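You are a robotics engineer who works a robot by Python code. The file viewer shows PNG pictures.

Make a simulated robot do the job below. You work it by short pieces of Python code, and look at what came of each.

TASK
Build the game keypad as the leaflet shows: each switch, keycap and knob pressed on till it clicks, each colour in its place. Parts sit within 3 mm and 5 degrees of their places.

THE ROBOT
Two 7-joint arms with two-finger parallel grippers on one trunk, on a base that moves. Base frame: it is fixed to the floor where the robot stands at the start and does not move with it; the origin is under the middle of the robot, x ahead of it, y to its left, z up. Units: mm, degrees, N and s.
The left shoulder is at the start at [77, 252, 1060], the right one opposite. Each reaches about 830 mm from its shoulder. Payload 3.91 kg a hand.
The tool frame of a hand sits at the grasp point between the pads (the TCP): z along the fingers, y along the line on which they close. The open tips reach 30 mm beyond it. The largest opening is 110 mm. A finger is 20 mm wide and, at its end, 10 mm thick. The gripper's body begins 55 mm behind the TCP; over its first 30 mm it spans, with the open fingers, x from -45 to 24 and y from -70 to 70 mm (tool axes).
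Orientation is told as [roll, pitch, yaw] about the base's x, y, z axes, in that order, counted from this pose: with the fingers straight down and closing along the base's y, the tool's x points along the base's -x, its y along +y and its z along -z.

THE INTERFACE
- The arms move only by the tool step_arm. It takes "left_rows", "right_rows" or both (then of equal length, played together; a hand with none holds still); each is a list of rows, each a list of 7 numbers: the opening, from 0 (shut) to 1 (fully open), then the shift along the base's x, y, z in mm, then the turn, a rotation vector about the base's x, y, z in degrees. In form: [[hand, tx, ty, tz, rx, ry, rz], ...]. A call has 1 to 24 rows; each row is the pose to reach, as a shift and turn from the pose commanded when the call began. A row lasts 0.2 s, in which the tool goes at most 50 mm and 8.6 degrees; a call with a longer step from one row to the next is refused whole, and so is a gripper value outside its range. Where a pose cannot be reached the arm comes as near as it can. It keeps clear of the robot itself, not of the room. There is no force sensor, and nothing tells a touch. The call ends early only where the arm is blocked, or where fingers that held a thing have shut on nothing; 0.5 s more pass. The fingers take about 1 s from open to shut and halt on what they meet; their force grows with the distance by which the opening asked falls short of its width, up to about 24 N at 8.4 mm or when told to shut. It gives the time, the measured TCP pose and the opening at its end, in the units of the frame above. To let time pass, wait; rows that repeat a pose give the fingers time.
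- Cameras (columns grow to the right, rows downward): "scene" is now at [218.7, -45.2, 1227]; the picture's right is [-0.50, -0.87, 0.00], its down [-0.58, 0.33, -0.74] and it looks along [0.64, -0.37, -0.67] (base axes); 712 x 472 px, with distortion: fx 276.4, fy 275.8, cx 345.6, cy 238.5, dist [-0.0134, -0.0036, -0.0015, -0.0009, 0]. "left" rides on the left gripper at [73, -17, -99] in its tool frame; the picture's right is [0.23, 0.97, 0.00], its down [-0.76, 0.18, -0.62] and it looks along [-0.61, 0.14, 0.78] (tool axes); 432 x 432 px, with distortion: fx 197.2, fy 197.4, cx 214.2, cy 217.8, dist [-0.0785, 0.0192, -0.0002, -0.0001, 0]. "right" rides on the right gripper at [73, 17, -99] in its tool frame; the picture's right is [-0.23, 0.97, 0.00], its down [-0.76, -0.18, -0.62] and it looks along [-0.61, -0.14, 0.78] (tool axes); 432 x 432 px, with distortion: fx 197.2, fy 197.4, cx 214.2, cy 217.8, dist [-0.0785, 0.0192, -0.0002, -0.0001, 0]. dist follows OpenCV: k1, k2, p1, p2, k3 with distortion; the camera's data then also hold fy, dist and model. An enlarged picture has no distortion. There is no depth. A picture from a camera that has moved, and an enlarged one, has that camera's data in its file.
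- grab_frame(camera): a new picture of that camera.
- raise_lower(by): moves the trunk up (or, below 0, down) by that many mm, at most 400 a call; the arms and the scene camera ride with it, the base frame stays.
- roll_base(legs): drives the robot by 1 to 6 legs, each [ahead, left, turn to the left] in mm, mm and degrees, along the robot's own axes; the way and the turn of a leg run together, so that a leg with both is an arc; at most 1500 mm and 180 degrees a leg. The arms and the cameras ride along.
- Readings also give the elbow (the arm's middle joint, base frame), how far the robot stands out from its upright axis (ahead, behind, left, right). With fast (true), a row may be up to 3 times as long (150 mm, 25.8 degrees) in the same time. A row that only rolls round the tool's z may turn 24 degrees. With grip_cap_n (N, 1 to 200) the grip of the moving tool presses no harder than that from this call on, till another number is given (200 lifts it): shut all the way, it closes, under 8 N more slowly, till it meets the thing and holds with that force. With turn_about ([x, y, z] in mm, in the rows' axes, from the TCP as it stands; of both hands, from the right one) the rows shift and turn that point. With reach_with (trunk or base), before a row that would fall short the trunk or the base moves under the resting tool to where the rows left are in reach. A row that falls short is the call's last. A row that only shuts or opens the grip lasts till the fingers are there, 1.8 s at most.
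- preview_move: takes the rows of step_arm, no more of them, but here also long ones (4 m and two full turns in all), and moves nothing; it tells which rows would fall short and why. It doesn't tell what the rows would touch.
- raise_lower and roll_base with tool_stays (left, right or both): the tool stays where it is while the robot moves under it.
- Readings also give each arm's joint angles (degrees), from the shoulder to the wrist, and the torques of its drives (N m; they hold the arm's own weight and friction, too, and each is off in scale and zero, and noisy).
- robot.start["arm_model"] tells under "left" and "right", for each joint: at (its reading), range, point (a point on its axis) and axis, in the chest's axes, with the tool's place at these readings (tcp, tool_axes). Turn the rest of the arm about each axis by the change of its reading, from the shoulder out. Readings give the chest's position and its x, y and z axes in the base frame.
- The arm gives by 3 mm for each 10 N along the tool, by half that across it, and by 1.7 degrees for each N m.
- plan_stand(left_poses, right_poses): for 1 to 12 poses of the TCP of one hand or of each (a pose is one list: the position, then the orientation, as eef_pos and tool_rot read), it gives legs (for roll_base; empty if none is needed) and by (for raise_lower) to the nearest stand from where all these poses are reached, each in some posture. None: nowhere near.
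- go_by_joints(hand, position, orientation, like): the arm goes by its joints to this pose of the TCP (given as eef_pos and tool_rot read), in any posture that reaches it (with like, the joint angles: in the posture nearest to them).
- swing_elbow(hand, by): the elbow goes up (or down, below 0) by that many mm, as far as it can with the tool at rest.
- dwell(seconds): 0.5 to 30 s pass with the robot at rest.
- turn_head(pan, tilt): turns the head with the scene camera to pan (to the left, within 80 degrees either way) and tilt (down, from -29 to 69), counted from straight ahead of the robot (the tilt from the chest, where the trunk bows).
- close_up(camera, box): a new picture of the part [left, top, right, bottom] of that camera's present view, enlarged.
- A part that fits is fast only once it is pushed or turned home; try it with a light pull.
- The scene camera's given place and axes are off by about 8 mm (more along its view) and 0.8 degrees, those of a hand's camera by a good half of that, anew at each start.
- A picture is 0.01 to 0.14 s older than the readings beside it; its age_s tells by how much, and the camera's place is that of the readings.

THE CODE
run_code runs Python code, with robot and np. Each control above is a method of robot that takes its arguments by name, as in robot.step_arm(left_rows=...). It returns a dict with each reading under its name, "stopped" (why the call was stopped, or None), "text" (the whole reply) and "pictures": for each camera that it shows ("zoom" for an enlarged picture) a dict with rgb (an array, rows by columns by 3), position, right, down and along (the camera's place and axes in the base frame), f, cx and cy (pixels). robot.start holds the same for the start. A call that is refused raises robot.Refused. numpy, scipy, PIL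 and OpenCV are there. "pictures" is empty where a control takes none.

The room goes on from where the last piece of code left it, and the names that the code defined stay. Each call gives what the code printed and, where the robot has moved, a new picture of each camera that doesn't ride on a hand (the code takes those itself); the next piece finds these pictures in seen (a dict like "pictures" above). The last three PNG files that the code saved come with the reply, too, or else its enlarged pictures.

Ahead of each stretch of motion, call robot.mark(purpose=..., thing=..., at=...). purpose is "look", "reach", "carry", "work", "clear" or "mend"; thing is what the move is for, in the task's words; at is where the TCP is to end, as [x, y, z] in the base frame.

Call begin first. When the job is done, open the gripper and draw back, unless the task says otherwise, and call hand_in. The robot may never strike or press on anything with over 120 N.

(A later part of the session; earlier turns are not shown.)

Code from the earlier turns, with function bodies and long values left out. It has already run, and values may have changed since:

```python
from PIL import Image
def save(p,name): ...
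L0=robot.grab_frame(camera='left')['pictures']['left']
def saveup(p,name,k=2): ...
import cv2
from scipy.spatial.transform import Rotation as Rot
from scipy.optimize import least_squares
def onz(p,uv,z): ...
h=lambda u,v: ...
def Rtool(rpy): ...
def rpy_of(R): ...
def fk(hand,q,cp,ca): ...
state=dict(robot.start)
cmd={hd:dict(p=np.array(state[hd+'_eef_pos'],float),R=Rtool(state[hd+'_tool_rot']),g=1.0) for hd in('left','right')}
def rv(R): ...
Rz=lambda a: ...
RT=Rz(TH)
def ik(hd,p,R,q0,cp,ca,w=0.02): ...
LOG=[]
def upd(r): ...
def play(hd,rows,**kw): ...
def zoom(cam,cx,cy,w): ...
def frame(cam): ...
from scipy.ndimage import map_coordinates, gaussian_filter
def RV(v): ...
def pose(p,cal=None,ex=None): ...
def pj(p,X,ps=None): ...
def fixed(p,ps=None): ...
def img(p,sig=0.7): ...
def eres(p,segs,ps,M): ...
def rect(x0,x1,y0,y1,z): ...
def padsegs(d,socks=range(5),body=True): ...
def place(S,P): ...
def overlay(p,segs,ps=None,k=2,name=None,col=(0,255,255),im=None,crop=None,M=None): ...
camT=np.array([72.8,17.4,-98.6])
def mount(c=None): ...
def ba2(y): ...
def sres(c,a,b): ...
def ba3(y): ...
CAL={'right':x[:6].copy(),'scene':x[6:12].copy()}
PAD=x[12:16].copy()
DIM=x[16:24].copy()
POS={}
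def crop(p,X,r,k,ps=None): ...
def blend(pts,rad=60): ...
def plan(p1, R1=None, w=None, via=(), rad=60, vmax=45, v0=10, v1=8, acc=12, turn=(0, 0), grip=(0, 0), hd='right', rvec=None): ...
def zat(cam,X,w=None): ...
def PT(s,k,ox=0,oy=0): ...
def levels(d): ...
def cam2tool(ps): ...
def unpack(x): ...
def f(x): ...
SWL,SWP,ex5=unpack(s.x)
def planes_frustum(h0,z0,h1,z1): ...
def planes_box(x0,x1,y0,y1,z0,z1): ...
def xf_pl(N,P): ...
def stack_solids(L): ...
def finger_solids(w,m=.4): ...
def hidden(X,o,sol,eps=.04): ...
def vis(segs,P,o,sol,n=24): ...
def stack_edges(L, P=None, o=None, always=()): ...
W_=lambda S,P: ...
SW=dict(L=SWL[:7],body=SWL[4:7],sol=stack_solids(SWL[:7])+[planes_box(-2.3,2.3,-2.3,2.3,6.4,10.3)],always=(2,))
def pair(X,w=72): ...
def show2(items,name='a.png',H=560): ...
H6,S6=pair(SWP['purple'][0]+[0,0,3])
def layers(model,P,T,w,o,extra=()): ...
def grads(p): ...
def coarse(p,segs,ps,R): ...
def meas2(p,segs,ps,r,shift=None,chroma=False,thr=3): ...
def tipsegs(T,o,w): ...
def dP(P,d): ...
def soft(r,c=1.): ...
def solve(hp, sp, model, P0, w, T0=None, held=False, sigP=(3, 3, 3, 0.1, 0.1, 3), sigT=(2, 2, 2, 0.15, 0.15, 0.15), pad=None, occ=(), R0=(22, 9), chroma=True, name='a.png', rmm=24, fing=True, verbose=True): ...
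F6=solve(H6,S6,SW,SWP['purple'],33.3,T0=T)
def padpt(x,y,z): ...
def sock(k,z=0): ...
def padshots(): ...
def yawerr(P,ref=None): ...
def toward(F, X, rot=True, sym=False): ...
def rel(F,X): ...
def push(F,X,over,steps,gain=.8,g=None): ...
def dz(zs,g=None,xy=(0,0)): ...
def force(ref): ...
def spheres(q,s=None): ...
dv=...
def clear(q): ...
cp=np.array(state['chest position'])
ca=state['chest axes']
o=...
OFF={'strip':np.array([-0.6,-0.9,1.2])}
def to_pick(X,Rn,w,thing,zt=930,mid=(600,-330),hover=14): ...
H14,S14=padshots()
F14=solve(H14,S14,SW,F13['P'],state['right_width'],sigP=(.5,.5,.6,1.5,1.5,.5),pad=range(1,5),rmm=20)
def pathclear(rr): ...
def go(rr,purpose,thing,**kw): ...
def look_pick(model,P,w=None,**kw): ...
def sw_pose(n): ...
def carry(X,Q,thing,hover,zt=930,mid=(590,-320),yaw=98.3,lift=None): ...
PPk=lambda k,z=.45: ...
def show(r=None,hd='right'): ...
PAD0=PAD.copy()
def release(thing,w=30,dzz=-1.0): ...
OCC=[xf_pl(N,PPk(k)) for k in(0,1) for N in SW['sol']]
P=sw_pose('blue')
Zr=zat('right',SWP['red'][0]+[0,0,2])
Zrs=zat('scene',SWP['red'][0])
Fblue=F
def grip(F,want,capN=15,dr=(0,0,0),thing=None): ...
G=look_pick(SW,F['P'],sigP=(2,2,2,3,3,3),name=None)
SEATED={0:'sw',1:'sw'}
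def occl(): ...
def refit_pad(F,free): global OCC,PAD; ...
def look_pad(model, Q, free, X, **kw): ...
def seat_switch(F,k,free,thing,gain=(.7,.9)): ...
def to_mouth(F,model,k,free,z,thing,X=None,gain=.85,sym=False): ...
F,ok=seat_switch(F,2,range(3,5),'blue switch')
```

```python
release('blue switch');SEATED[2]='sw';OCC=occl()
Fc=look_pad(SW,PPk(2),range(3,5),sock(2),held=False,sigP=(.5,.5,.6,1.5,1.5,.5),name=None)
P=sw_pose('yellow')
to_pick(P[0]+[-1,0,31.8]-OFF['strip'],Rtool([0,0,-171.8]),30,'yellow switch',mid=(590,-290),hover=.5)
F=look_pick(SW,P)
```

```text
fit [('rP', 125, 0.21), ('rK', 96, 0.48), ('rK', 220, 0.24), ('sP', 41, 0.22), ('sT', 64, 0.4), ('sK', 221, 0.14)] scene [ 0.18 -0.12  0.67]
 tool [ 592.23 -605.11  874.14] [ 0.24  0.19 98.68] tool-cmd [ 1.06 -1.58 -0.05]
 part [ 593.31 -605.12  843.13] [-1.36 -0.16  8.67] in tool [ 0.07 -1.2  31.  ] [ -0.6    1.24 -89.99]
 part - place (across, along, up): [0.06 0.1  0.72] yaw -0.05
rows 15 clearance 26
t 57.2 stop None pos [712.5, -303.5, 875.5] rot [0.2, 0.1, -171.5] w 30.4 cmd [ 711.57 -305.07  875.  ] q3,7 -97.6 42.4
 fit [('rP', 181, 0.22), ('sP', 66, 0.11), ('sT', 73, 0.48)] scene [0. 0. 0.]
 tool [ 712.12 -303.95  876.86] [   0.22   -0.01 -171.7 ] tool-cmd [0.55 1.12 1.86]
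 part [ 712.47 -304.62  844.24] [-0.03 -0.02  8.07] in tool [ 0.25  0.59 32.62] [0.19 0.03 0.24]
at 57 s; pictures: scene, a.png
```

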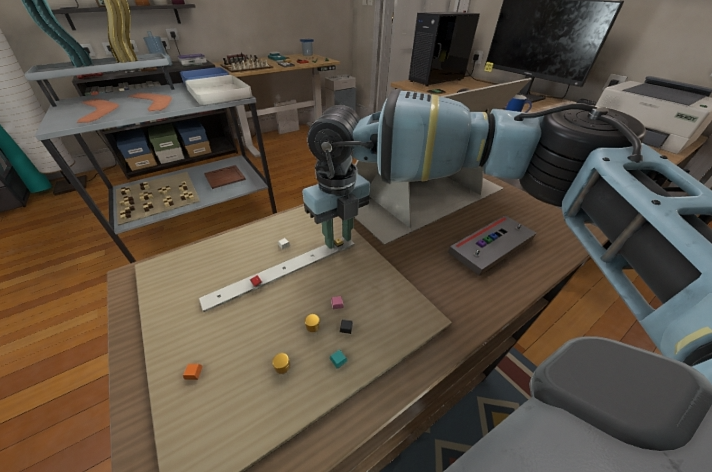

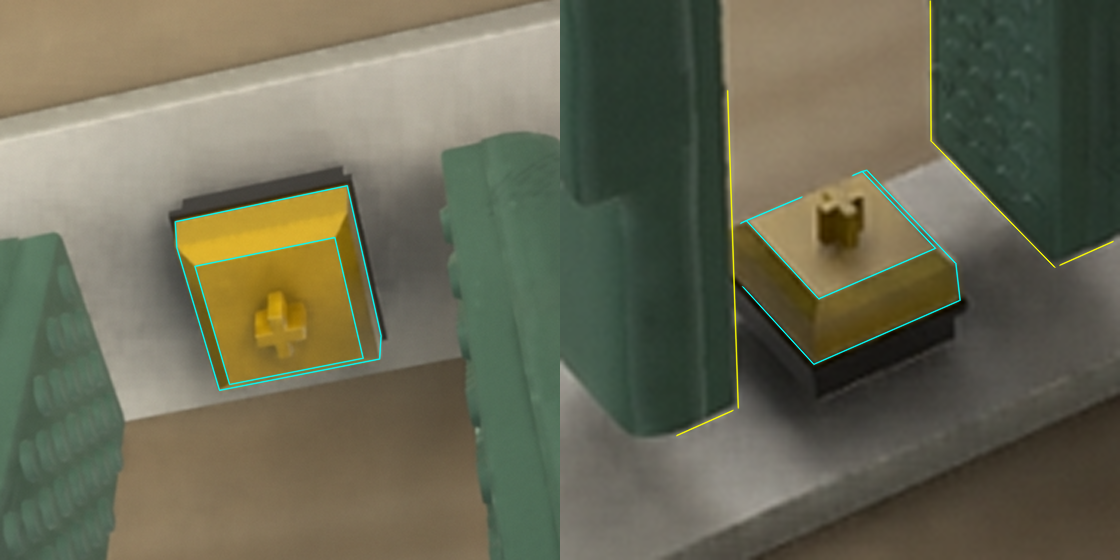

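```python
def square(Q): # the pads square the part: keep only its place in the hand
    return (Q[0],np.diag([1,-1,-1.])@Rz(90*round(Rot.from_matrix(np.diag([1,-1,-1.])@Q[1]).as_euler('xyz',degrees=True)[2]/90)))
grip(F,[0,0,31.3],thing='yellow switch')
G=look_pick(SW,F['P'],sigP=(2,2,2,3,3,3),name=None)
assert 12.5<state['right_width']<14.5 and abs(G['Q'][0][2]-31.3)<.8
OFF['pad']=np.array([2.4,-2.3,0.3])
carry(sock(3),G['Q'],'yellow switch',9.5,mid=(585,-290),yaw=90+PAD[3]+.1)
F=look_pad(SW,square(G['Q']),range(3,5),sock(3))
```

```text
t 58.5 stop None pos [713.5, -304.4, 873.1] rot [0.2, 0.1, -171.6] w 13.5 cmd [ 711.9  -305.62  873.67] q3,7 -97.6 42.3
 fit [('rP', 99, 0.28), ('sP', 39, 0.28), ('sT', 58, 0.74)] scene [-0.  0.  0.]
 tool [ 712.96 -305.18  875.09] [   0.32    0.1  -171.78] tool-cmd [1.06 0.43 1.42]
 part [ 712.76 -304.72  843.94] [-1.35 -0.21  8.21] in tool [-0.19 -0.66 31.15] [-1.03  0.11  0.01]
rows 15 clearance 26
t 61.9 stop None pos [594.0, -622.9, 885.0] rot [0.0, 0.0, 98.9] w 13.4 cmd [ 593.05 -622.08  882.76] q3,7 -98.0 97.4
 fit [('rP', 100, 0.32), ('rK', 163, 0.63), ('rK', 162, 0.31), ('sP', 30, 0.18), ('sT', 60, 0.63), ('sK', 173, 0.11)] scene [ 0.14 -0.08  0.54]
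 tool [ 595.74 -624.57  883.58] [-0.01 -0.06 98.7 ] tool-cmd [ 2.69 -2.5   0.81]
 part [ 595.78 -624.02  852.05] [  0.46   0.58 -81.63] in tool [-0.51 -0.12 31.53] [ 0.46 -0.52  0.33]
 part - place (across, along, up): [-0.36  0.17  9.64] yaw -0.35
at 62 s; pictures: scene, a.png
```

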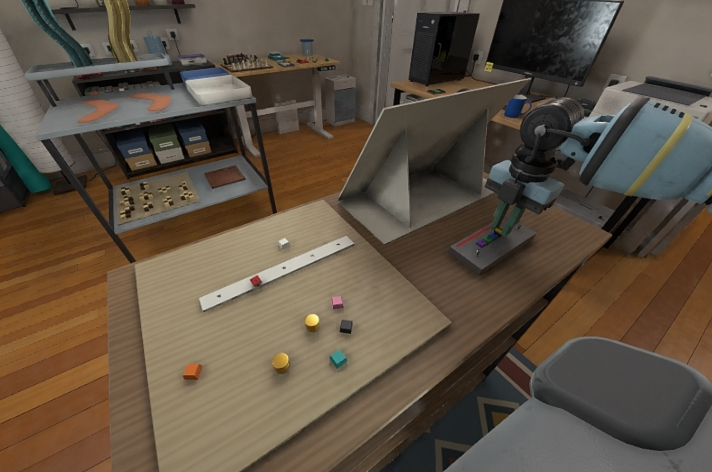

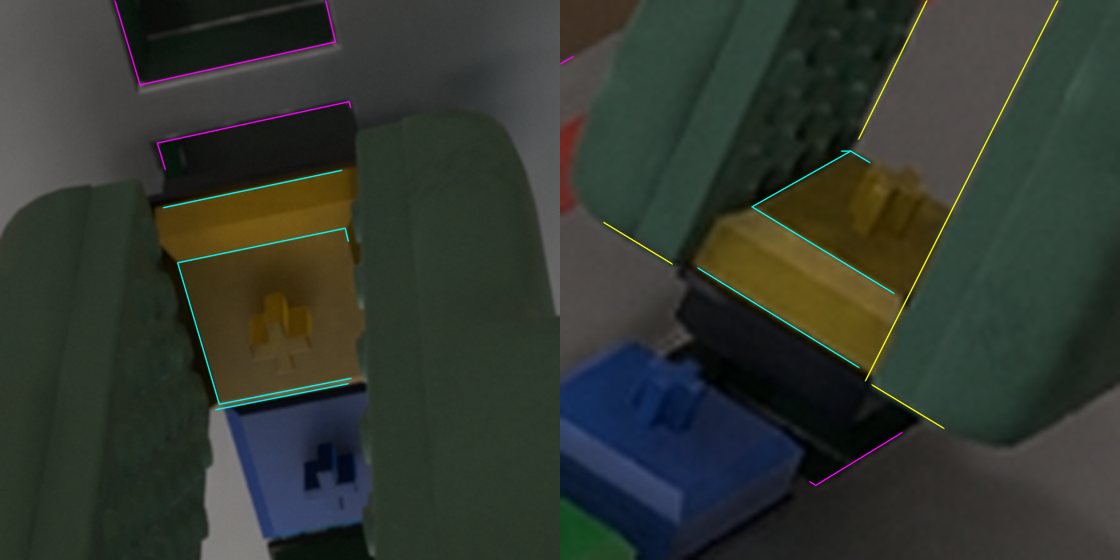

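```python
_lp=look_pad
def look_pad(model,Q,free,X,**kw):
    return _lp(model,square(Q) if kw.get('held',True) and not kw.pop('keep',False) else Q,free,X,**kw)
F,ok=seat_switch(F,3,[4],'yellow switch',gain=(1.3,.9));print(ok)
```

```text
t 62.9 stop None pos [594.0, -623.2, 875.9] rot [-0.2, -0.1, 99.0] w 13.4 cmd [ 593.55 -622.18  872.82] q3,7 -98.4 97.5
 part - place (across, along, up): [-0.11  0.21  1.4 ] yaw -0.17
 force on the part [-1.45  1.67 -8.08]
t 63.7 stop None pos [594.5, -623.6, 875.3] rot [-0.5, 0.1, 98.9] w 13.4 cmd [ 593.55 -622.18  865.07] q3,7 -98.2 97.5
 part - place (across, along, up): [ 0.17 -0.09  0.47] yaw -0.39
 force on the part [  1.81   3.12 -23.16]
t 64.5 stop None pos [594.6, -623.5, 875.3] rot [-0.2, 0.2, 98.9] w 13.4 cmd [ 593.55 -622.18  875.16] q3,7 -97.9 97.7
 fit [('rP', 94, 0.27), ('rK', 100, 0.26), ('rK', 150, 0.33), ('sP', 17, 0.2), ('sT', 58, 0.39), ('sK', 171, 0.14)] scene [ 0.22 -0.13  0.61]
 tool [ 596.21 -624.29  874.11] [-0.2   0.35 98.68] tool-cmd [ 2.66 -2.11 -1.05]
 part [ 596.36 -624.22  842.9 ] [  0.07   0.27 -81.53] in tool [-0.24 -0.04 31.2 ] [-0.13 -0.62  0.22]
 part - place (across, along, up): [ 0.18 -0.11  0.49] yaw -0.25
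 force on the part [-2.2   0.69 -1.99]
True
at 65 s; pictures: scene, a.png
```

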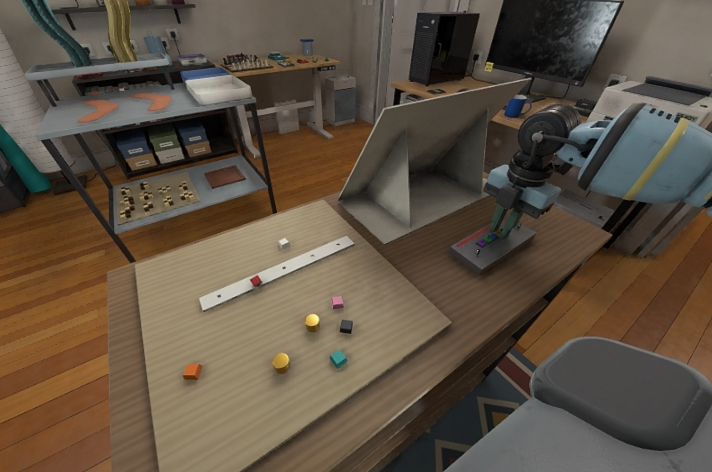

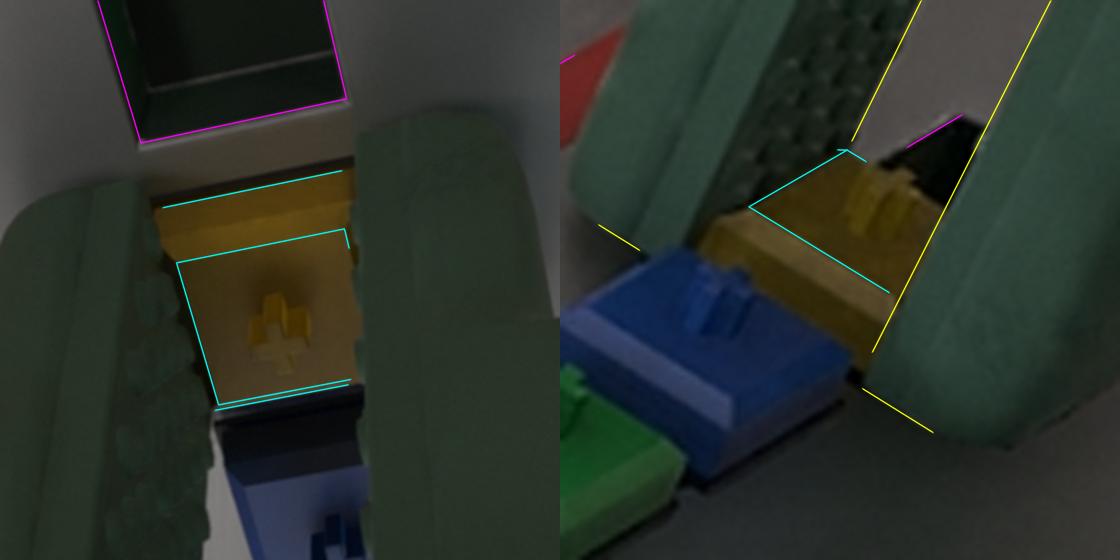

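```python
def solve_hand(p,model,Q0,w,sig=(5,5,5,2,2,2),name=None,chroma=True,R0=22):
    ps=mount();I=(np.zeros(3),np.eye(3));x=np.zeros(6)
    for it,r in enumerate((4,3.5,2.5,2)):
        Q=dP(Q0,x);E=model['edges'](Q,ps[0]) if 'edges' in model else stack_edges(model['body'],Q,ps[0],model['always'])
        S=vis(E,Q,ps[0],[xf_pl(N,Q) for N in model['sol']]+finger_solids(w,.6))
        M=meas2(p,W_(S,Q),ps,r,coarse(p,W_(S,Q),ps,R0) if it==0 else None,chroma)
        s=least_squares(lambda x:np.r_[soft(eres(p,W_(S,dP(Q0,x)),ps,M),3 if it==0 else .7),x/np.array(sig)],x);x=s.x
    Q=dP(Q0,x);print(' hand only',Q[0],rv(Q[1]@np.diag([1,-1,-1.])),len(M),np.median(np.abs(s.fun)).round(2))
    if name: show2([(p,ps,Q[0],20,[(W_(S,Q),(0,255,255))])],name)
    return Q
solve_hand(H6,SW,F6['Q'],33.3,sig=(5,5,5,.3,.3,2));print(F6['Q'][0])
solve_hand(H14[0],SW,F14['Q'],30,sig=(5,5,5,.3,.3,2));print(F14['Q'][0])
Fr=solve(Zr,Zrs,SW,SWP['red'],30.5,T0=Fblue['T'],sigT=(.3,.3,.3,.05,.05,.05),sigP=(2,2,2,2,2,2),fing=False,name=None)
release('yellow switch');SEATED[3]='sw';OCC=occl()
P=SWP['red'];Rn=P[1]@np.diag([1,-1,-1.])
to_pick(P[0]+P[1][:,2]*31.5-np.array([1.5,-1.2,1]),Rn,30,'red switch',mid=(570,-330),hover=10)
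Hr,Sr=pair(P[0]);T=cam2tool(pose(Hr));Q0=((P[0]-T[0])@T[1],T[1].T@P[1]);print(Q0[0])
Q=solve_hand(Hr,SW,Q0,30,name='a.png');save(Sr,'b.png')
```

```text
hand only [ 1.    0.88 30.95] [-0.26  0.31  0.09] 184 0.17
[ 0.75  0.82 31.38]
 hand only [ 1.23 -1.21 31.22] [-0.42 -1.07 -0.22] 154 0.07
[ 0.92 -1.3  31.78]
 fit [('rP', 133, 0.26), ('sP', 89, 0.09)] scene [-0. -0. -0.]
 tool [680.98 -70.22 876.12] [  -0.35   -0.08 -171.9 ] tool-cmd [ 2.04 -2.29  1.12]
 part [ 681.33 -132.46  844.94] [ -0.33 -33.21  18.21] in tool [-8.38 61.86 30.81] [ 2.27 33.2  -9.84]
rows 17 clearance 76
t 69.2 stop None pos [660.2, -138.0, 876.7] rot [0.9, 33.8, -161.7] w 30.6 cmd [ 657.73 -138.03  878.23] q3,7 -103.4 79.4
[-0.48 -0.53 39.13]
 hand only [ 5.23 -0.33 31.9 ] [-3.82 -1.5   6.98] 43 0.48
at 69 s; pictures: scene, a.png, b.png
```

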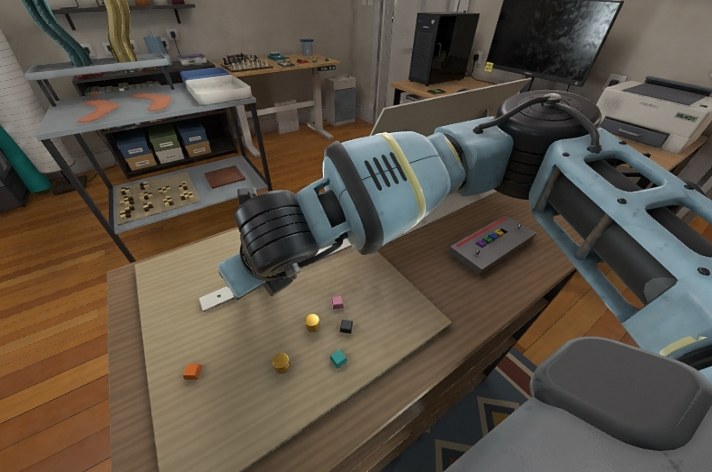

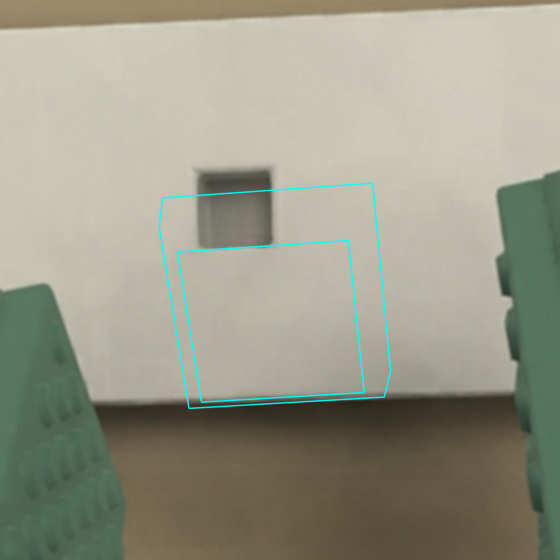

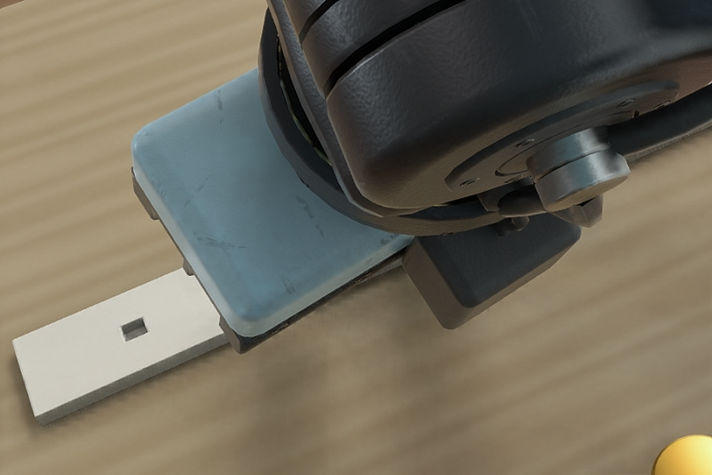

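```python
Rx=frame('right');saveup(Rx,'a.png');Sx=frame('scene');z=zoom('scene',280,320,240);save(z,'b.png')
print(LOG[-1][2]['text'][-400:])
```

```text
22, 0.05]
right_elbow: [518.3, -469.0, 1096.7]
right joints allow a turn about the tool's z of: [140.0, -270.0]
trunk travel left (down, up): [-322.0, 193.0]
robot x, y, heading: [107.0, -114.1, 5.0]
stands out: [579.0, 312.0, 654.0, 457.0]
chest position: [166.9, -108.8, 1069.1]
chest axes: [[0.8406, 0.0723, -0.5368], [-0.0858, 0.9963, 0.0], [0.5348, 0.0461, 0.8437]]
head pan, tilt: [-29.7, 42.1]
at 69 s; pictures: a.png, b.png
```

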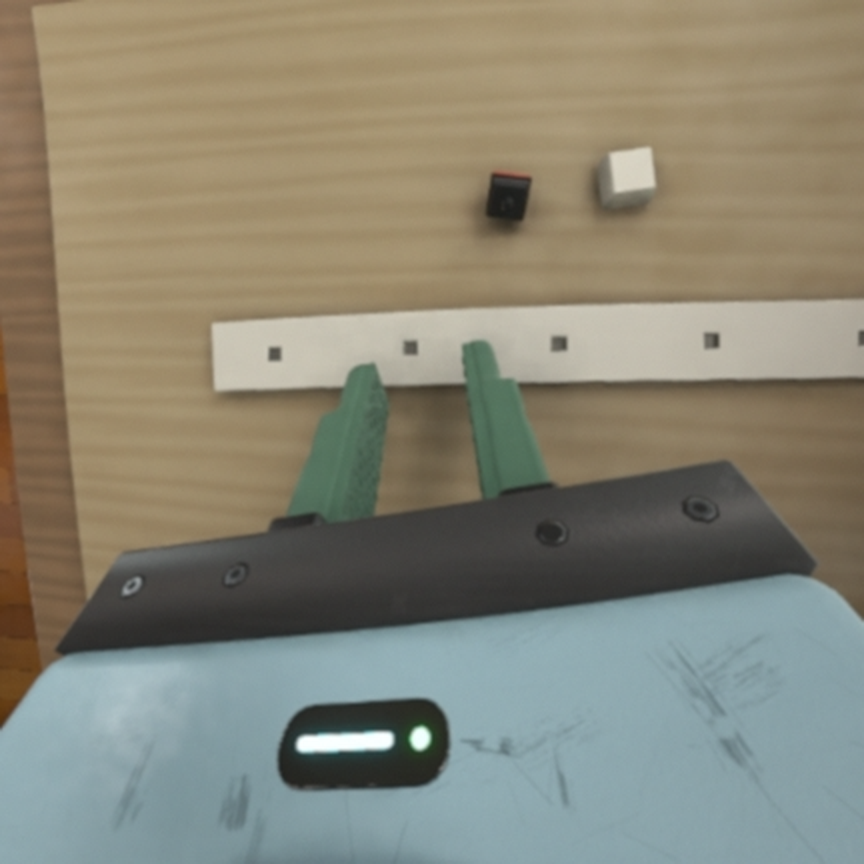

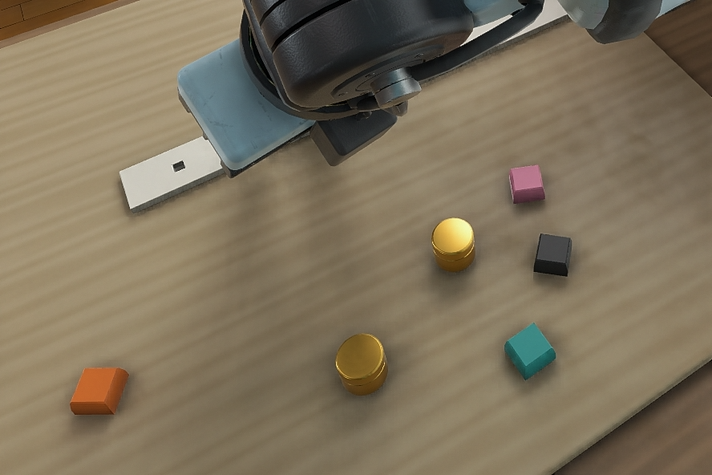

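```python
Hr2=zoom('right',254,98,72);Hstrip=zoom('right',260,165,330);Hw=zoom('right',313,88,72)
X0=onz(fixed(Rx),h(509,197),841);print(X0,pose(Rx)[0])
cr=crop(Hr2,X0,80,1);overlay(cr,[],k=5,name='a.png')
im=np.asarray(Image.open('a.png')).astype(float);Image.fromarray((255*(im/255)**.55).astype('uint8')).save('a.png')
Lf=frame('left');Lz=[zoom('left',125,178,72),zoom('left',292,208,72)]
Image.fromarray(np.hstack([np.asarray(p['rgb']).astype('uint8') for p in Lz])).save('b.png')
```

```text
[ 750.92 -157.91  841.  ] [ 669.42 -153.41  999.63]
at 69 s; pictures: a.png, b.png
```

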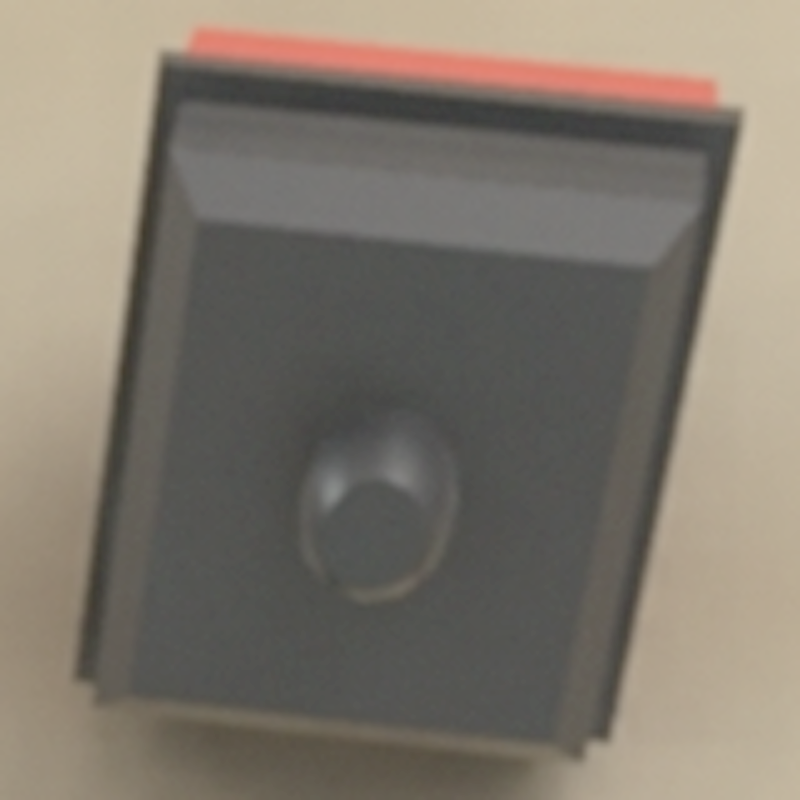

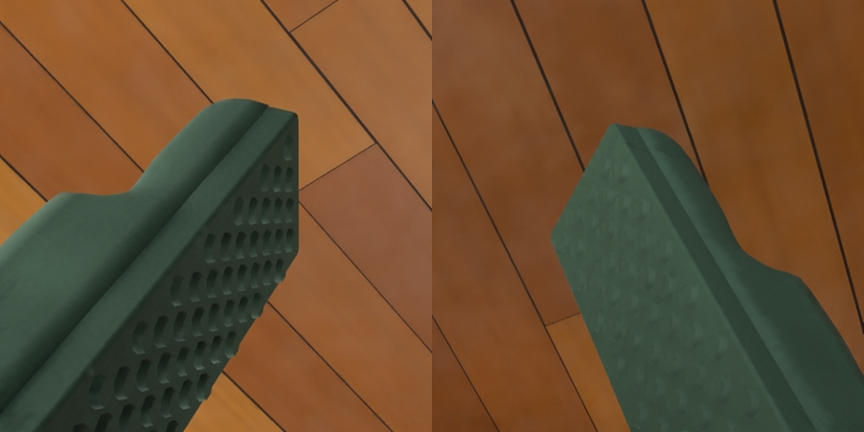

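```python
TP=PT('0-+ 196 218;0-- 649 268;0++ 128 700;0+- 555 742;1-+ 170 148;1-- 703 210;1++ 95 704;1+- 584 757;2-+ 160 64;2-- 741 127;2++ 75 682;2+- 609 741;3-+ 163 50;3-- 741 110;5-+ 195 26;5-- 718 81',5)
def ptsof(T,L=SWL): l=L[T[:,0].astype(int)];return np.c_[T[:,1]*l[:,0],T[:,2]*l[:,0],l[:,1]]
P0=(X0,RV([0,137,0]))
s=least_squares(lambda x:(pj(cr,W_(ptsof(TP),dP(P0,x)))-TP[:,3:]).ravel(),np.zeros(6),loss='soft_l1');PR=dP(P0,s.x)
allv=np.array([(a*h_,b*h_,z) for h_,z in SWL[:7] for a in(1,-1) for b in(1,-1)]+[(2,0,10)])
print(PR[0],PR[1][:,2],PR[1][:,1],np.sqrt(np.mean(s.fun**2)),np.sort(W_(allv,PR)[:,2])[:6],W_(allv,PR)[-1])
# left camera mount
camTL=camT*[1,-1,1];camRL=np.array([[.2266,.974,.0007],[-.7618,.1777,-.623],[-.6069,.1406,.7822]]).T;u_,s_,vt_=np.linalg.svd(camRL);camRL=u_@vt_
L0['cam']='left'
LP=[(Lz[0],(298,113),1,-1),(Lz[0],(299,252),-1,-1),(Lz[1],(182,123),1,1),(Lz[1],(119,236),-1,1)]
mountL=lambda c=None:(camTL+camRL@(CAL['left'] if c is None else c)[:3],camRL@RV((CAL['left'] if c is None else c)[3:]))
LW=dict(orange=(422,387),k2=(307,327),teal=(225,279),blue=(360,466),purple=(256,459))
def fl(c,extra=()): return np.r_[np.concatenate([(pj(p,[sx*9.7,sy*(p['state']['left_width']/2+.67),30],mountL(c))-uv)/1.5 for p,uv,sx,sy in LP+list(extra)]),np.concatenate([(pj(L0,POS[n],pose(L0,{'left':c}))-h(*uv))/1.2 for n,uv in LW.items()]),c/[3,3,4,.35,.35,.35]]
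s=least_squares(fl,np.zeros(6));CAL['left']=s.x;print(s.x,np.sqrt(np.diag(np.linalg.inv(s.jac.T@s.jac))),s.fun)
# left grasp frame: fingers along the switch's axis from its underside
for sx in(1,-1):
    RL=PR[1]@np.diag([sx,sx,1.]);pL=PR[0]-RL[:,2]*30.6
    q,e=ik('left',pL,RL,np.array([125,30,-90,80,-80,70,-100.*sx+40]),cp,ca);print(sx,pL,rpy_of(RL),q,round(e,2))
print(state['left_joint angles'])
```

```text
[ 750.43 -157.63  841.31] [ 0.74 -0.03 -0.68] [ 0.04  1.   -0.  ] 0.5285710439935847 [832.7  832.72 832.73 832.76 833.08 835.  ] [ 756.43 -157.91  833.08]
[ 1.2   0.   -0.51 -0.5   0.01 -0.39] [0.56 0.5  0.26 0.19 0.18 0.1 ] [-0.11  0.06  0.1  -0.03 -0.02 -0.42  0.13  0.21 -0.55  0.41  0.44  0.71  0.17  1.15 -0.79 -0.18 -0.17 -0.02  0.4   0.   -0.13 -1.44  0.02 -1.12]
1 [ 727.91 -156.64  862.01] [ -0.21 -47.44  -2.25] [ 132.56   -4.46 -114.69   82.12 -128.02   62.9   -82.13] 0.01
-1 [ 727.91 -156.64  862.01] [  0.21  47.44 177.75] [ 135.08   -5.69 -117.89   82.12 -125.75   60.49   99.91] 0.0
[148.4, 94.1, -91.9, 136.8, -73.4, 107.4, -84.7]
at 69 s; pictures: none, as the robot has not moved
```

```python
RHO=np.array([[1,0,0],[0,0,-1],[0,1,0.]]).T;LHO=np.array([[0,0,1],[-1,0,0],[0,-1,0.]]).T
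RL=PR[1]@np.diag([-1,-1,1.]);pL=PR[0]-RL@np.array([-1,0,30.6])
c=cmd['right'];rr=plan([540,-325,960],RHO,32,via=[c['p']-c['R'][:,2]*75],rad=50,turn=(15,0))
lr=plan(pL-RL[:,2]*25,RL,28,via=[[520,100,990],pL-RL[:,2]*125],rad=70,turn=(0,50),grip=(0,80),hd='left',acc=7,v1=5)
print(len(rr),len(lr));rr=rr+[rr[-1]]*(len(lr)-len(rr));print(pathclear(rr[:14]))
print((np.array(lr)[:,1:4]+cmd['left']['p'])[-9:]);print(robot.preview_move(left_rows=lr,right_rows=rr)['text'])
```

```text
13 22
63.60477336407703
[[ 589.7   -51.    964.47]
 [ 604.27  -82.56  959.13]
 [ 620.45 -112.86  951.97]
 [ 641.81 -136.96  938.37]
 [ 664.37 -150.05  920.79]
 [ 683.03 -154.37  904.55]
 [ 696.84 -155.26  891.93]
 [ 705.88 -155.66  883.62]
 [ 710.19 -155.85  879.66]]
every row is in reach
at 69 s; pictures: scene
```

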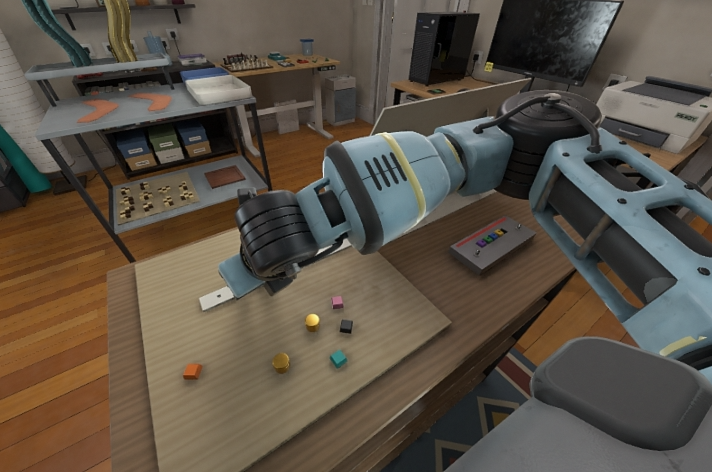

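```python
def play2(lr,rr,**kw):
    r=robot.step_arm(left_rows=lr,right_rows=rr,**kw);upd(r)
    for hd,l in(('left',lr[-1]),('right',rr[-1])):
        c=cmd[hd];c['p']=c['p']+np.array(l[1:4]);c['R']=RV(l[4:7])@c['R'];c['g']=l[0];show(hd=hd)
    if r['stopped']: print('STOPPED',r['text'])
    return r
robot.mark(purpose='mend',thing='red switch',at=[round(float(a),1) for a in pL-RL[:,2]*25])
r=play2(lr,rr);print(state['left_elbow'],state['right_elbow'])
def cam2toolL(ps):
    mt,mR=mountL();R=ps[1]@mR.T;return ps[0]-R@mt,R
L1=zat('left',PR[0]);Lf=frame('left');u,v=pj(Lf,[0,0,30],mountL());L1f=zoom('left',u,v,72);R6=zat('right',PR[0]-RL[:,2]*10)
TL=cam2toolL(pose(L1));print((PR[0]-TL[0])@TL[1],rv(TL[1].T@RL))
wl=state['left_width']
show2([(p,pose(p),X,rm,layers(SW,PR,TL,wl,pose(p)[0])) for p,X,rm in((L1,PR[0],22),(R6,PR[0]-RL[:,2]*10,40))]);saveup(L1f,'b.png',1.5)
```

```text
t 74.0 stop None pos [710.7, -158.3, 878.5] rot [0.2, 47.6, 177.7] w 27.4 cmd [ 710.19 -155.85  879.66] q3,7 -99.4 89.7
t 74.0 stop None pos [540.8, -325.0, 961.0] rot [-89.6, 0.1, 179.8] w 30.6 cmd [ 540. -325.  960.] q3,7 -74.1 -16.1
[492.9, 145.0, 1058.8] [290.6, -680.6, 1036.7]
[-3.33 -2.52 56.57] [ 0.11 -0.16  0.01]
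at 74 s; pictures: scene, a.png, b.png
```

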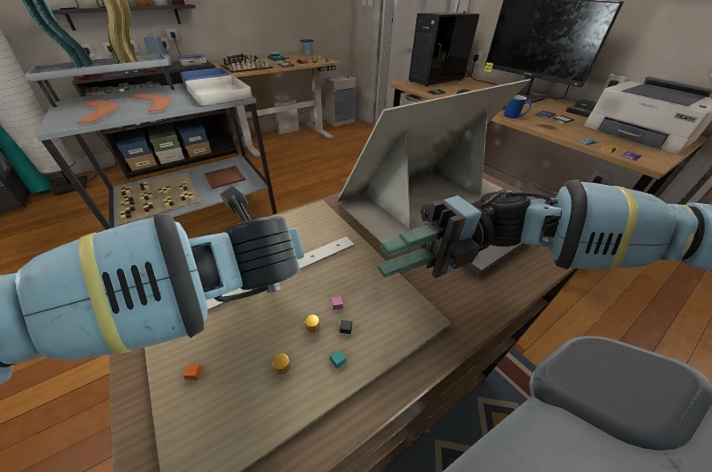

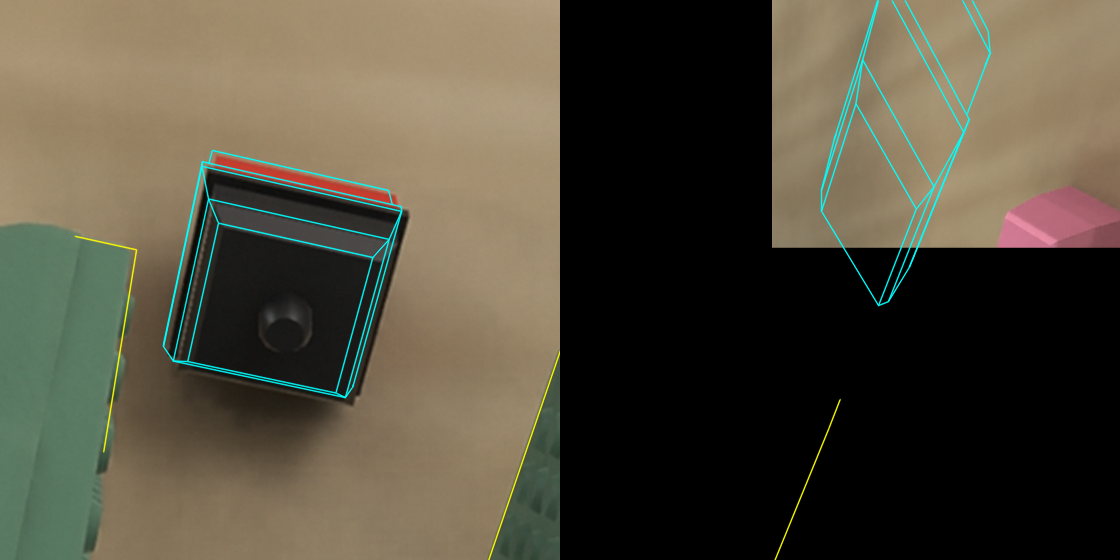

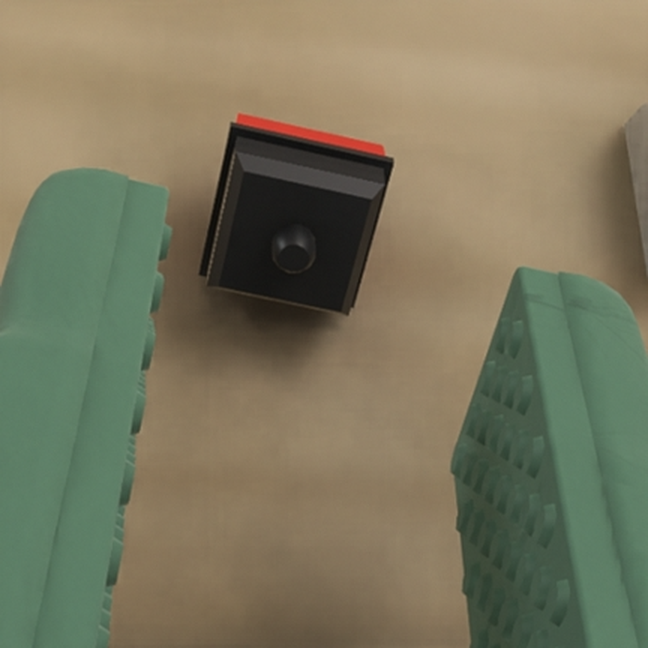

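```python
h15=lambda u,v:((u+.5)/1.5-.5,(v+.5)/1.5-.5)
ex=[(L1f,h15(169,187),1,-1),(L1f,h15(519,266),1,1),(L1f,h15(450,470),-1,1)]
def fl2(x):
    L1f['state']['left_width']=x[6];return np.r_[fl(x[:6],ex),(x[6]-27.7)/.5]
s=least_squares(fl2,np.r_[CAL['left'],27.5]);CAL['left']=s.x[:6];print(s.x,s.fun[:14])
def solve_left(p,Q0,w,sig=(5,5,5,.5,.5,1),ps=None,R0=16,occ=()):
    ps=ps or mountL();x=np.zeros(6)
    for it,r in enumerate((3,2.5,2,2)):
        Q=dP(Q0,x);E=np.vstack([stack_edges(SWL[2:4],Q,ps[0]),stack_edges(SWL[4:7],Q,ps[0]),stack_edges(SWL[:2],Q,ps[0],always=(0,))[:4]])
        S=vis(E,Q,ps[0],[xf_pl(N,Q) for N in SW['sol']]+finger_solids(w,.6)+list(occ))
        M=meas2(p,W_(S,Q),ps,r,coarse(p,W_(S,Q),ps,R0) if it==0 else None,False)
        s=least_squares(lambda x:np.r_[soft(eres(p,W_(S,dP(Q0,x)),ps,M),2 if it==0 else .5),x/np.array(sig)],x);x=s.x
    Q=dP(Q0,x);print(' left only',Q[0],rv(Q[1]@np.diag([-1,-1,1.])),len(M),np.median(np.abs(s.fun)).round(2));return Q,(p,ps,Q[0],20,[(W_(S,Q),(0,255,255))])
TL=cam2toolL(pose(L1));Q0=((PR[0]-TL[0])@TL[1],TL[1].T@PR[1]);print('by readings',Q0[0])
QL,it1=solve_left(L1,Q0,27.7)
d=TL[1]@(QL[0]-[-1,0,32.5]);tgt=cmd['left']['p']+d;print(d)
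assert np.linalg.norm(QL[0]-Q0[0])<3
robot.mark(purpose='mend',thing='red switch',at=[round(float(a),1) for a in tgt])
play('left',plan(tgt,via=[tgt-RL[:,2]*14],rad=6,vmax=8,v0=6,v1=4,hd='left'));show(hd='left')
L2=zoom('left',u,v,72);TL=cam2toolL(pose(L2));print('by readings',(PR[0]-TL[0])@TL[1])
QL,it2=solve_left(L2,(np.array([-1,0,32.5]),QL[1]),27.7);show2([it1,it2])
```

```text
[ 1.37  0.12 -0.35 -0.38 -0.02 -0.47 27.7 ] [-0.57  0.42 -0.48  0.4  -0.17  0.85 -0.08  1.54  0.08  1.2  -0.06  0.47  1.41 -5.28]
by readings [-3.33 -2.52 56.57]
 left only [-2.22 -2.16 53.89] [ 0.2  -0.95 -0.2 ] 204 0.21
[ 15.05   1.45 -15.33]
t 75.2 stop None pos [726.1, -154.2, 864.5] rot [0.2, 47.6, 177.7] w 27.4 cmd [ 725.24 -154.4   864.33] q3,7 -100.2 88.2
by readings [-2.11  0.85 34.24]
 left only [-1.27  0.97 32.45] [ 0.19 -1.06 -0.23] 201 0.17
at 75 s; pictures: scene, a.png
```

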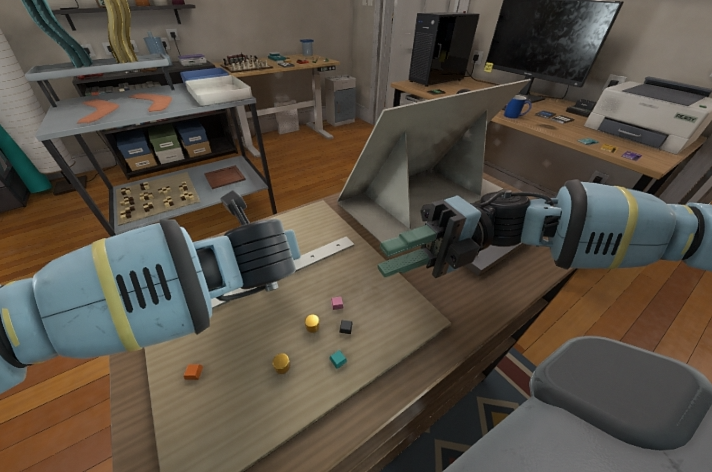

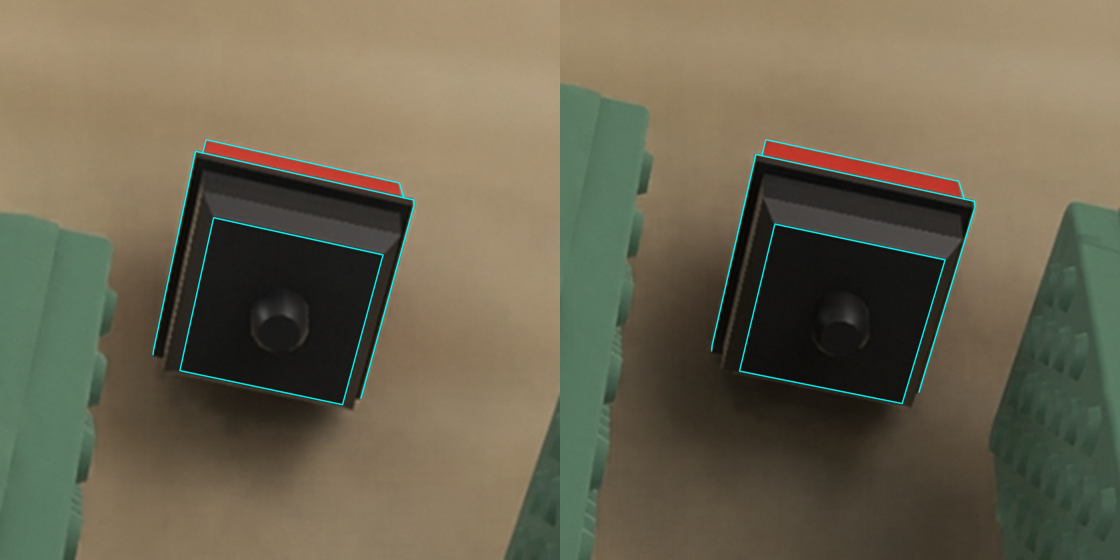

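```python
hb,hy=SWP['blue'][0].copy(),SWP['yellow'][0].copy();hb[2]=hy[2]=837.33
holes=[hb+(hy-hb)*k/4 for k in range(5)];Lf=frame('left');ob=[]
for k,X in enumerate(holes):
    uv=pj(Lf,X)
    if not(10<uv[0]<422 and uv[1]<250) or hidden(X[None],pose(Lf)[0],[xf_pl(N,TL) for N in finger_solids(27.7,3)])[0]: print(k,'unseen',uv);continue
    p=zoom('left',*uv,72);S=place(rect(-2.9,2.9,-2.9,2.9,0),np.r_[X,8.1]);ps=pose(p)
    M=meas2(p,S,ps,4,coarse(p,S,ps,22));ob.append((p,X,M))
def fh(x): return np.r_[np.concatenate([soft(eres(p,place(rect(-x[6],x[6],-x[6],x[6],0),np.r_[X,8.1]),pose(p,ex=x[:6]),M)) for p,X,M in ob]),x[:6]/[4,4,4,.1,.1,.1]]
s=least_squares(fh,np.r_[np.zeros(6),2.9]);print(s.x,np.median(np.abs(s.fun)),[len(o[2]) for o in ob])
TL=cam2toolL(pose(Lf,ex=s.x[:6]));o=pose(Lf,ex=s.x[:6])[0];dv=TL[0]+TL[1]@QL[0]-o;X=o+dv*(832.33+8.6-o[2])/dv[2];print(X,(X-TL[0])@TL[1])
```

```text
0 unseen [ 75.47 264.58]
1 unseen [162.53 262.99]
2 unseen [241.81 260.48]
3 unseen [309.73 257.47]
4 unseen [366.15 254.49]
Traceback (most recent call last):
  File "code57", line 10, in <module>
    s=least_squares(fh,np.r_[np.zeros(6),2.9]);print(s.x,np.median(np.abs(s.fun)),[len(o[2]) for o in ob])
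  File "code57", line 9, in fh
    def fh(x): return np.r_[np.concatenate([soft(eres(p,place(rect(-x[6],x[6],-x[6],x[6],0),np.r_[X,8.1]),pose(p,ex=x[:6]),M)) for p,X,M in ob]),x[:6]/[4,4,4,.1,.1,.1]]
                            ~~~~~~~~~~~~~~^^^^^^^^^^^^^^^^^^^^^^^^^^^^^^^^^^^^^^^^^^^^^^^^^^^^^^^^^^^^^^^^^^^^^^^^^^^^^^^^^^^^^^^^^^^^^^^^^^^^^^
ValueError: need at least one array to concatenate
at 75 s; pictures: none, as the robot has not moved
```

```python
ob=[]
for X in holes[:4]:
    S=place(rect(-2.9,2.9,-2.9,2.9,0),np.r_[X,8.1]);ps=pose(Hstrip);ob.append(pj(Hstrip,X)+coarse(Hstrip,S,ps,5))
    g=img(Hstrip).mean(-1);u0,v0=ob[-1].round().astype(int);w_=g[v0-8:v0+9,u0-8:u0+9];w_=np.clip((np.median(w_)-w_-12)/30,0,1);yy,xx=np.mgrid[-8:9,-8:9];ob[-1]=np.array([u0+(w_*xx).sum()/w_.sum(),v0+(w_*yy).sum()/w_.sum()])
s=least_squares(lambda x:np.r_[(pj(Hstrip,holes[:4],pose(Hstrip,ex=x))-ob).ravel()/.2,x/[4,4,4,.1,.1,.1]],np.zeros(6));exr=s.x;print(exr,s.fun[:8])
psr=pose(Hstrip,ex=exr);dv=psr[1]@(pose(Hr2)[1].T@(PR[0]-pose(Hr2)[0]));Xr=psr[0]+dv*(840.93-psr[0][2])/dv[2];print('switch by right',Xr)
Lw=zoom('left',216,150,300)
def hp(p):
    g=np.asarray(p['rgb'],float).mean(-1);a=gaussian_filter(g,1.3)-gaussian_filter(g,7);return a/np.sqrt(gaussian_filter(a*a,12)+1)
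ga,gb=hp(Hstrip),hp(Lw)
U,V=np.meshgrid(np.arange(715,850,1.),np.arange(-380,0,1.));Xs=np.c_[U.ravel(),V.ravel(),np.full(U.size,832.33)]@RT.T
ok=(np.linalg.norm(Xs[:,:2]-[755,-158],axis=1)>22)&(np.linalg.norm(Xs[:,:2]-[768,-205],axis=1)>22)
for p,ps,T_ in((Hstrip,psr,cam2tool(psr)),(Lw,pose(Lw),TL)):
    uv=pj(p,Xs,ps);ok&=(uv>12).all(1)&(uv<420).all(1)&~hidden(Xs,ps[0],[xf_pl(N,T_) for N in finger_solids(28,8)])
Xs=Xs[ok];sm=lambda g,uv:map_coordinates(g,[uv[:,1],uv[:,0]],order=1);ref=sm(ga,pj(Hstrip,Xs,psr))
def fd(x):
    ps=pose(Lw,ex=x);T_=cam2toolL(ps)
    return np.r_[(sm(gb,pj(Lw,Xs,ps))-ref)/3,(pj(L2,Xr,ps)-pj(L2,QL[0],mountL()))/.5,x/[4,4,4,.12,.12,.12]]
s=least_squares(fd,np.zeros(6),diff_step=None,x_scale=[1,1,1,.1,.1,.1]);TL=cam2toolL(pose(Lw,ex=s.x))
print(len(Xs),s.x,np.corrcoef(sm(gb,pj(Lw,Xs,pose(Lw,ex=s.x))),ref)[0,1],'switch in left tool',(Xr-TL[0])@TL[1])
Image.fromarray(np.hstack([np.asarray(p['rgb']).astype('uint8') for p in(Hstrip,Lw)])).save('a.png')
```

```text
[ 2.07  0.32 -0.82 -0.01  0.01 -0.08] [-0.15  0.57  0.28 -0.11 -0.09 -0.29 -0.02 -0.11]
switch by right [ 750.96 -159.72  840.93]
16364 [ 1.66 -0.02 -1.09  0.05  0.02  0.09] 0.9761860282235768 switch in left tool [-3.17  1.4  35.74]
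at 75 s; pictures: a.png
```

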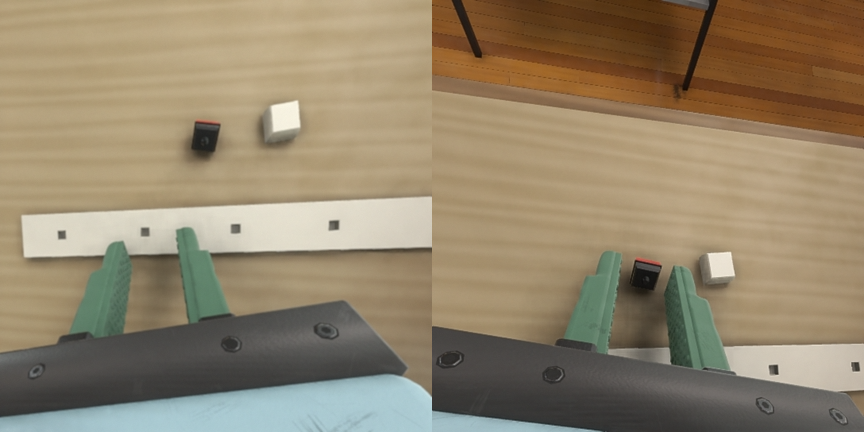

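```python
Tr=cam2tool(psr);Qr0=((Xr-Tr[0])@Tr[1],Tr[1].T@PR[1]);print('right: plane',Qr0[0]);Qr,_=solve_left(Hr2,Qr0,30,ps=mount());print(Tr[0]+Tr[1]@Qr[0])
ob=[]
for X in holes[3:]:
    p=zoom('left',*pj(Lf,X),72);S=place(rect(-2.9,2.9,-2.9,2.9,0),np.r_[X,8.1]);ps=pose(p)
    ob.append((p,X,meas2(p,S,ps,4,coarse(p,S,ps,25))))
def fh2(x):
    ps=pose(Lf,ex=x[:6]);return np.r_[fh(x),(pj(L2,Xr,ps)-pj(L2,QL[0],mountL()))/.3]
s=least_squares(fh2,np.r_[np.zeros(6),2.9]);print(s.x,np.median(np.abs(s.fun)),s.fun[-2:],[len(o[2]) for o in ob])
ps=pose(Lf,ex=s.x[:6]);TL=cam2toolL(ps);print('switch in left tool',(Xr-TL[0])@TL[1])
show2([(p,ps,X,8,[(place(rect(-s.x[6],s.x[6],-s.x[6],s.x[6],0),np.r_[X,8.1]),(0,255,255))]) for p,X,M in ob]+[(L2,ps,Xr,12,layers(SW,(Xr,PR[1]),TL,27.7,ps[0]))],H=450)
print({k:L2[k] for k in('f','cx','cy')},{k:Lw[k] for k in('f','cx','cy')},{k:Hr2[k] for k in('f','cx','cy')},u,v)
```

```text
right: plane [45.29 44.45 75.95]
 left only [45.57 44.14 74.08] [-12.65  13.18  15.67] 202 0.22
[ 750.08 -159.66  842.64]
[ 0.93 -0.54  2.1   0.02  0.27  0.18  3.05] 0.2615932897895148 [ 0.83 -0.06] [48, 40]
switch in left tool [-1.54  1.06 32.95]
{'f': 1169.7, 'cx': 217.2, 'cy': 400.6} {'f': 261.3, 'cx': 213.2, 'cy': 315.1} {'f': 1071.4, 'cx': -12.0, 'cy': 893.0} 213.50214412132118 187.25683350029087
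at 75 s; pictures: a.png
```

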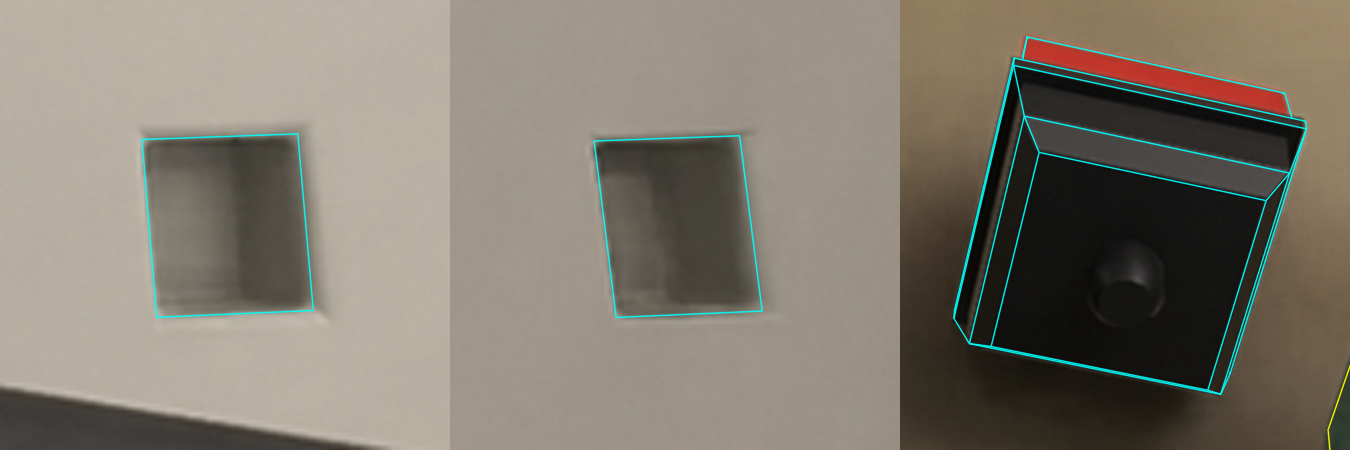

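```python
d=[float(a) for a in TL[1]@np.array([-1.8+.8,1.0,2.6])];g=cmd['left']['g']
robot.mark(purpose='mend',thing='red switch',at=[round(float(a),1) for a in cmd['left']['p']+d])
play('left',[[g-.02,*d,0,0,0],[g-.05,*d,0,0,0],[0,*d,0,0,0]],grip_cap_n=15);show(hd='left')
L3=zoom('left',u,v,72)
QL,it=solve_left(L3,(np.array([-.4,0,30]),QL[1]),state['left_width'],sig=(2,1,1,2,6,2));show2([it])
```

```text
t 76.5 stop None pos [727.1, -155.6, 862.7] rot [0.2, 47.6, 177.7] w 13.3 cmd [ 726.44 -155.47  861.84] q3,7 -100.3 88.1
 left only [ 0.18  0.35 29.9 ] [-0.73  0.31  0.17] 118 0.05
at 77 s; pictures: scene, a.png
```

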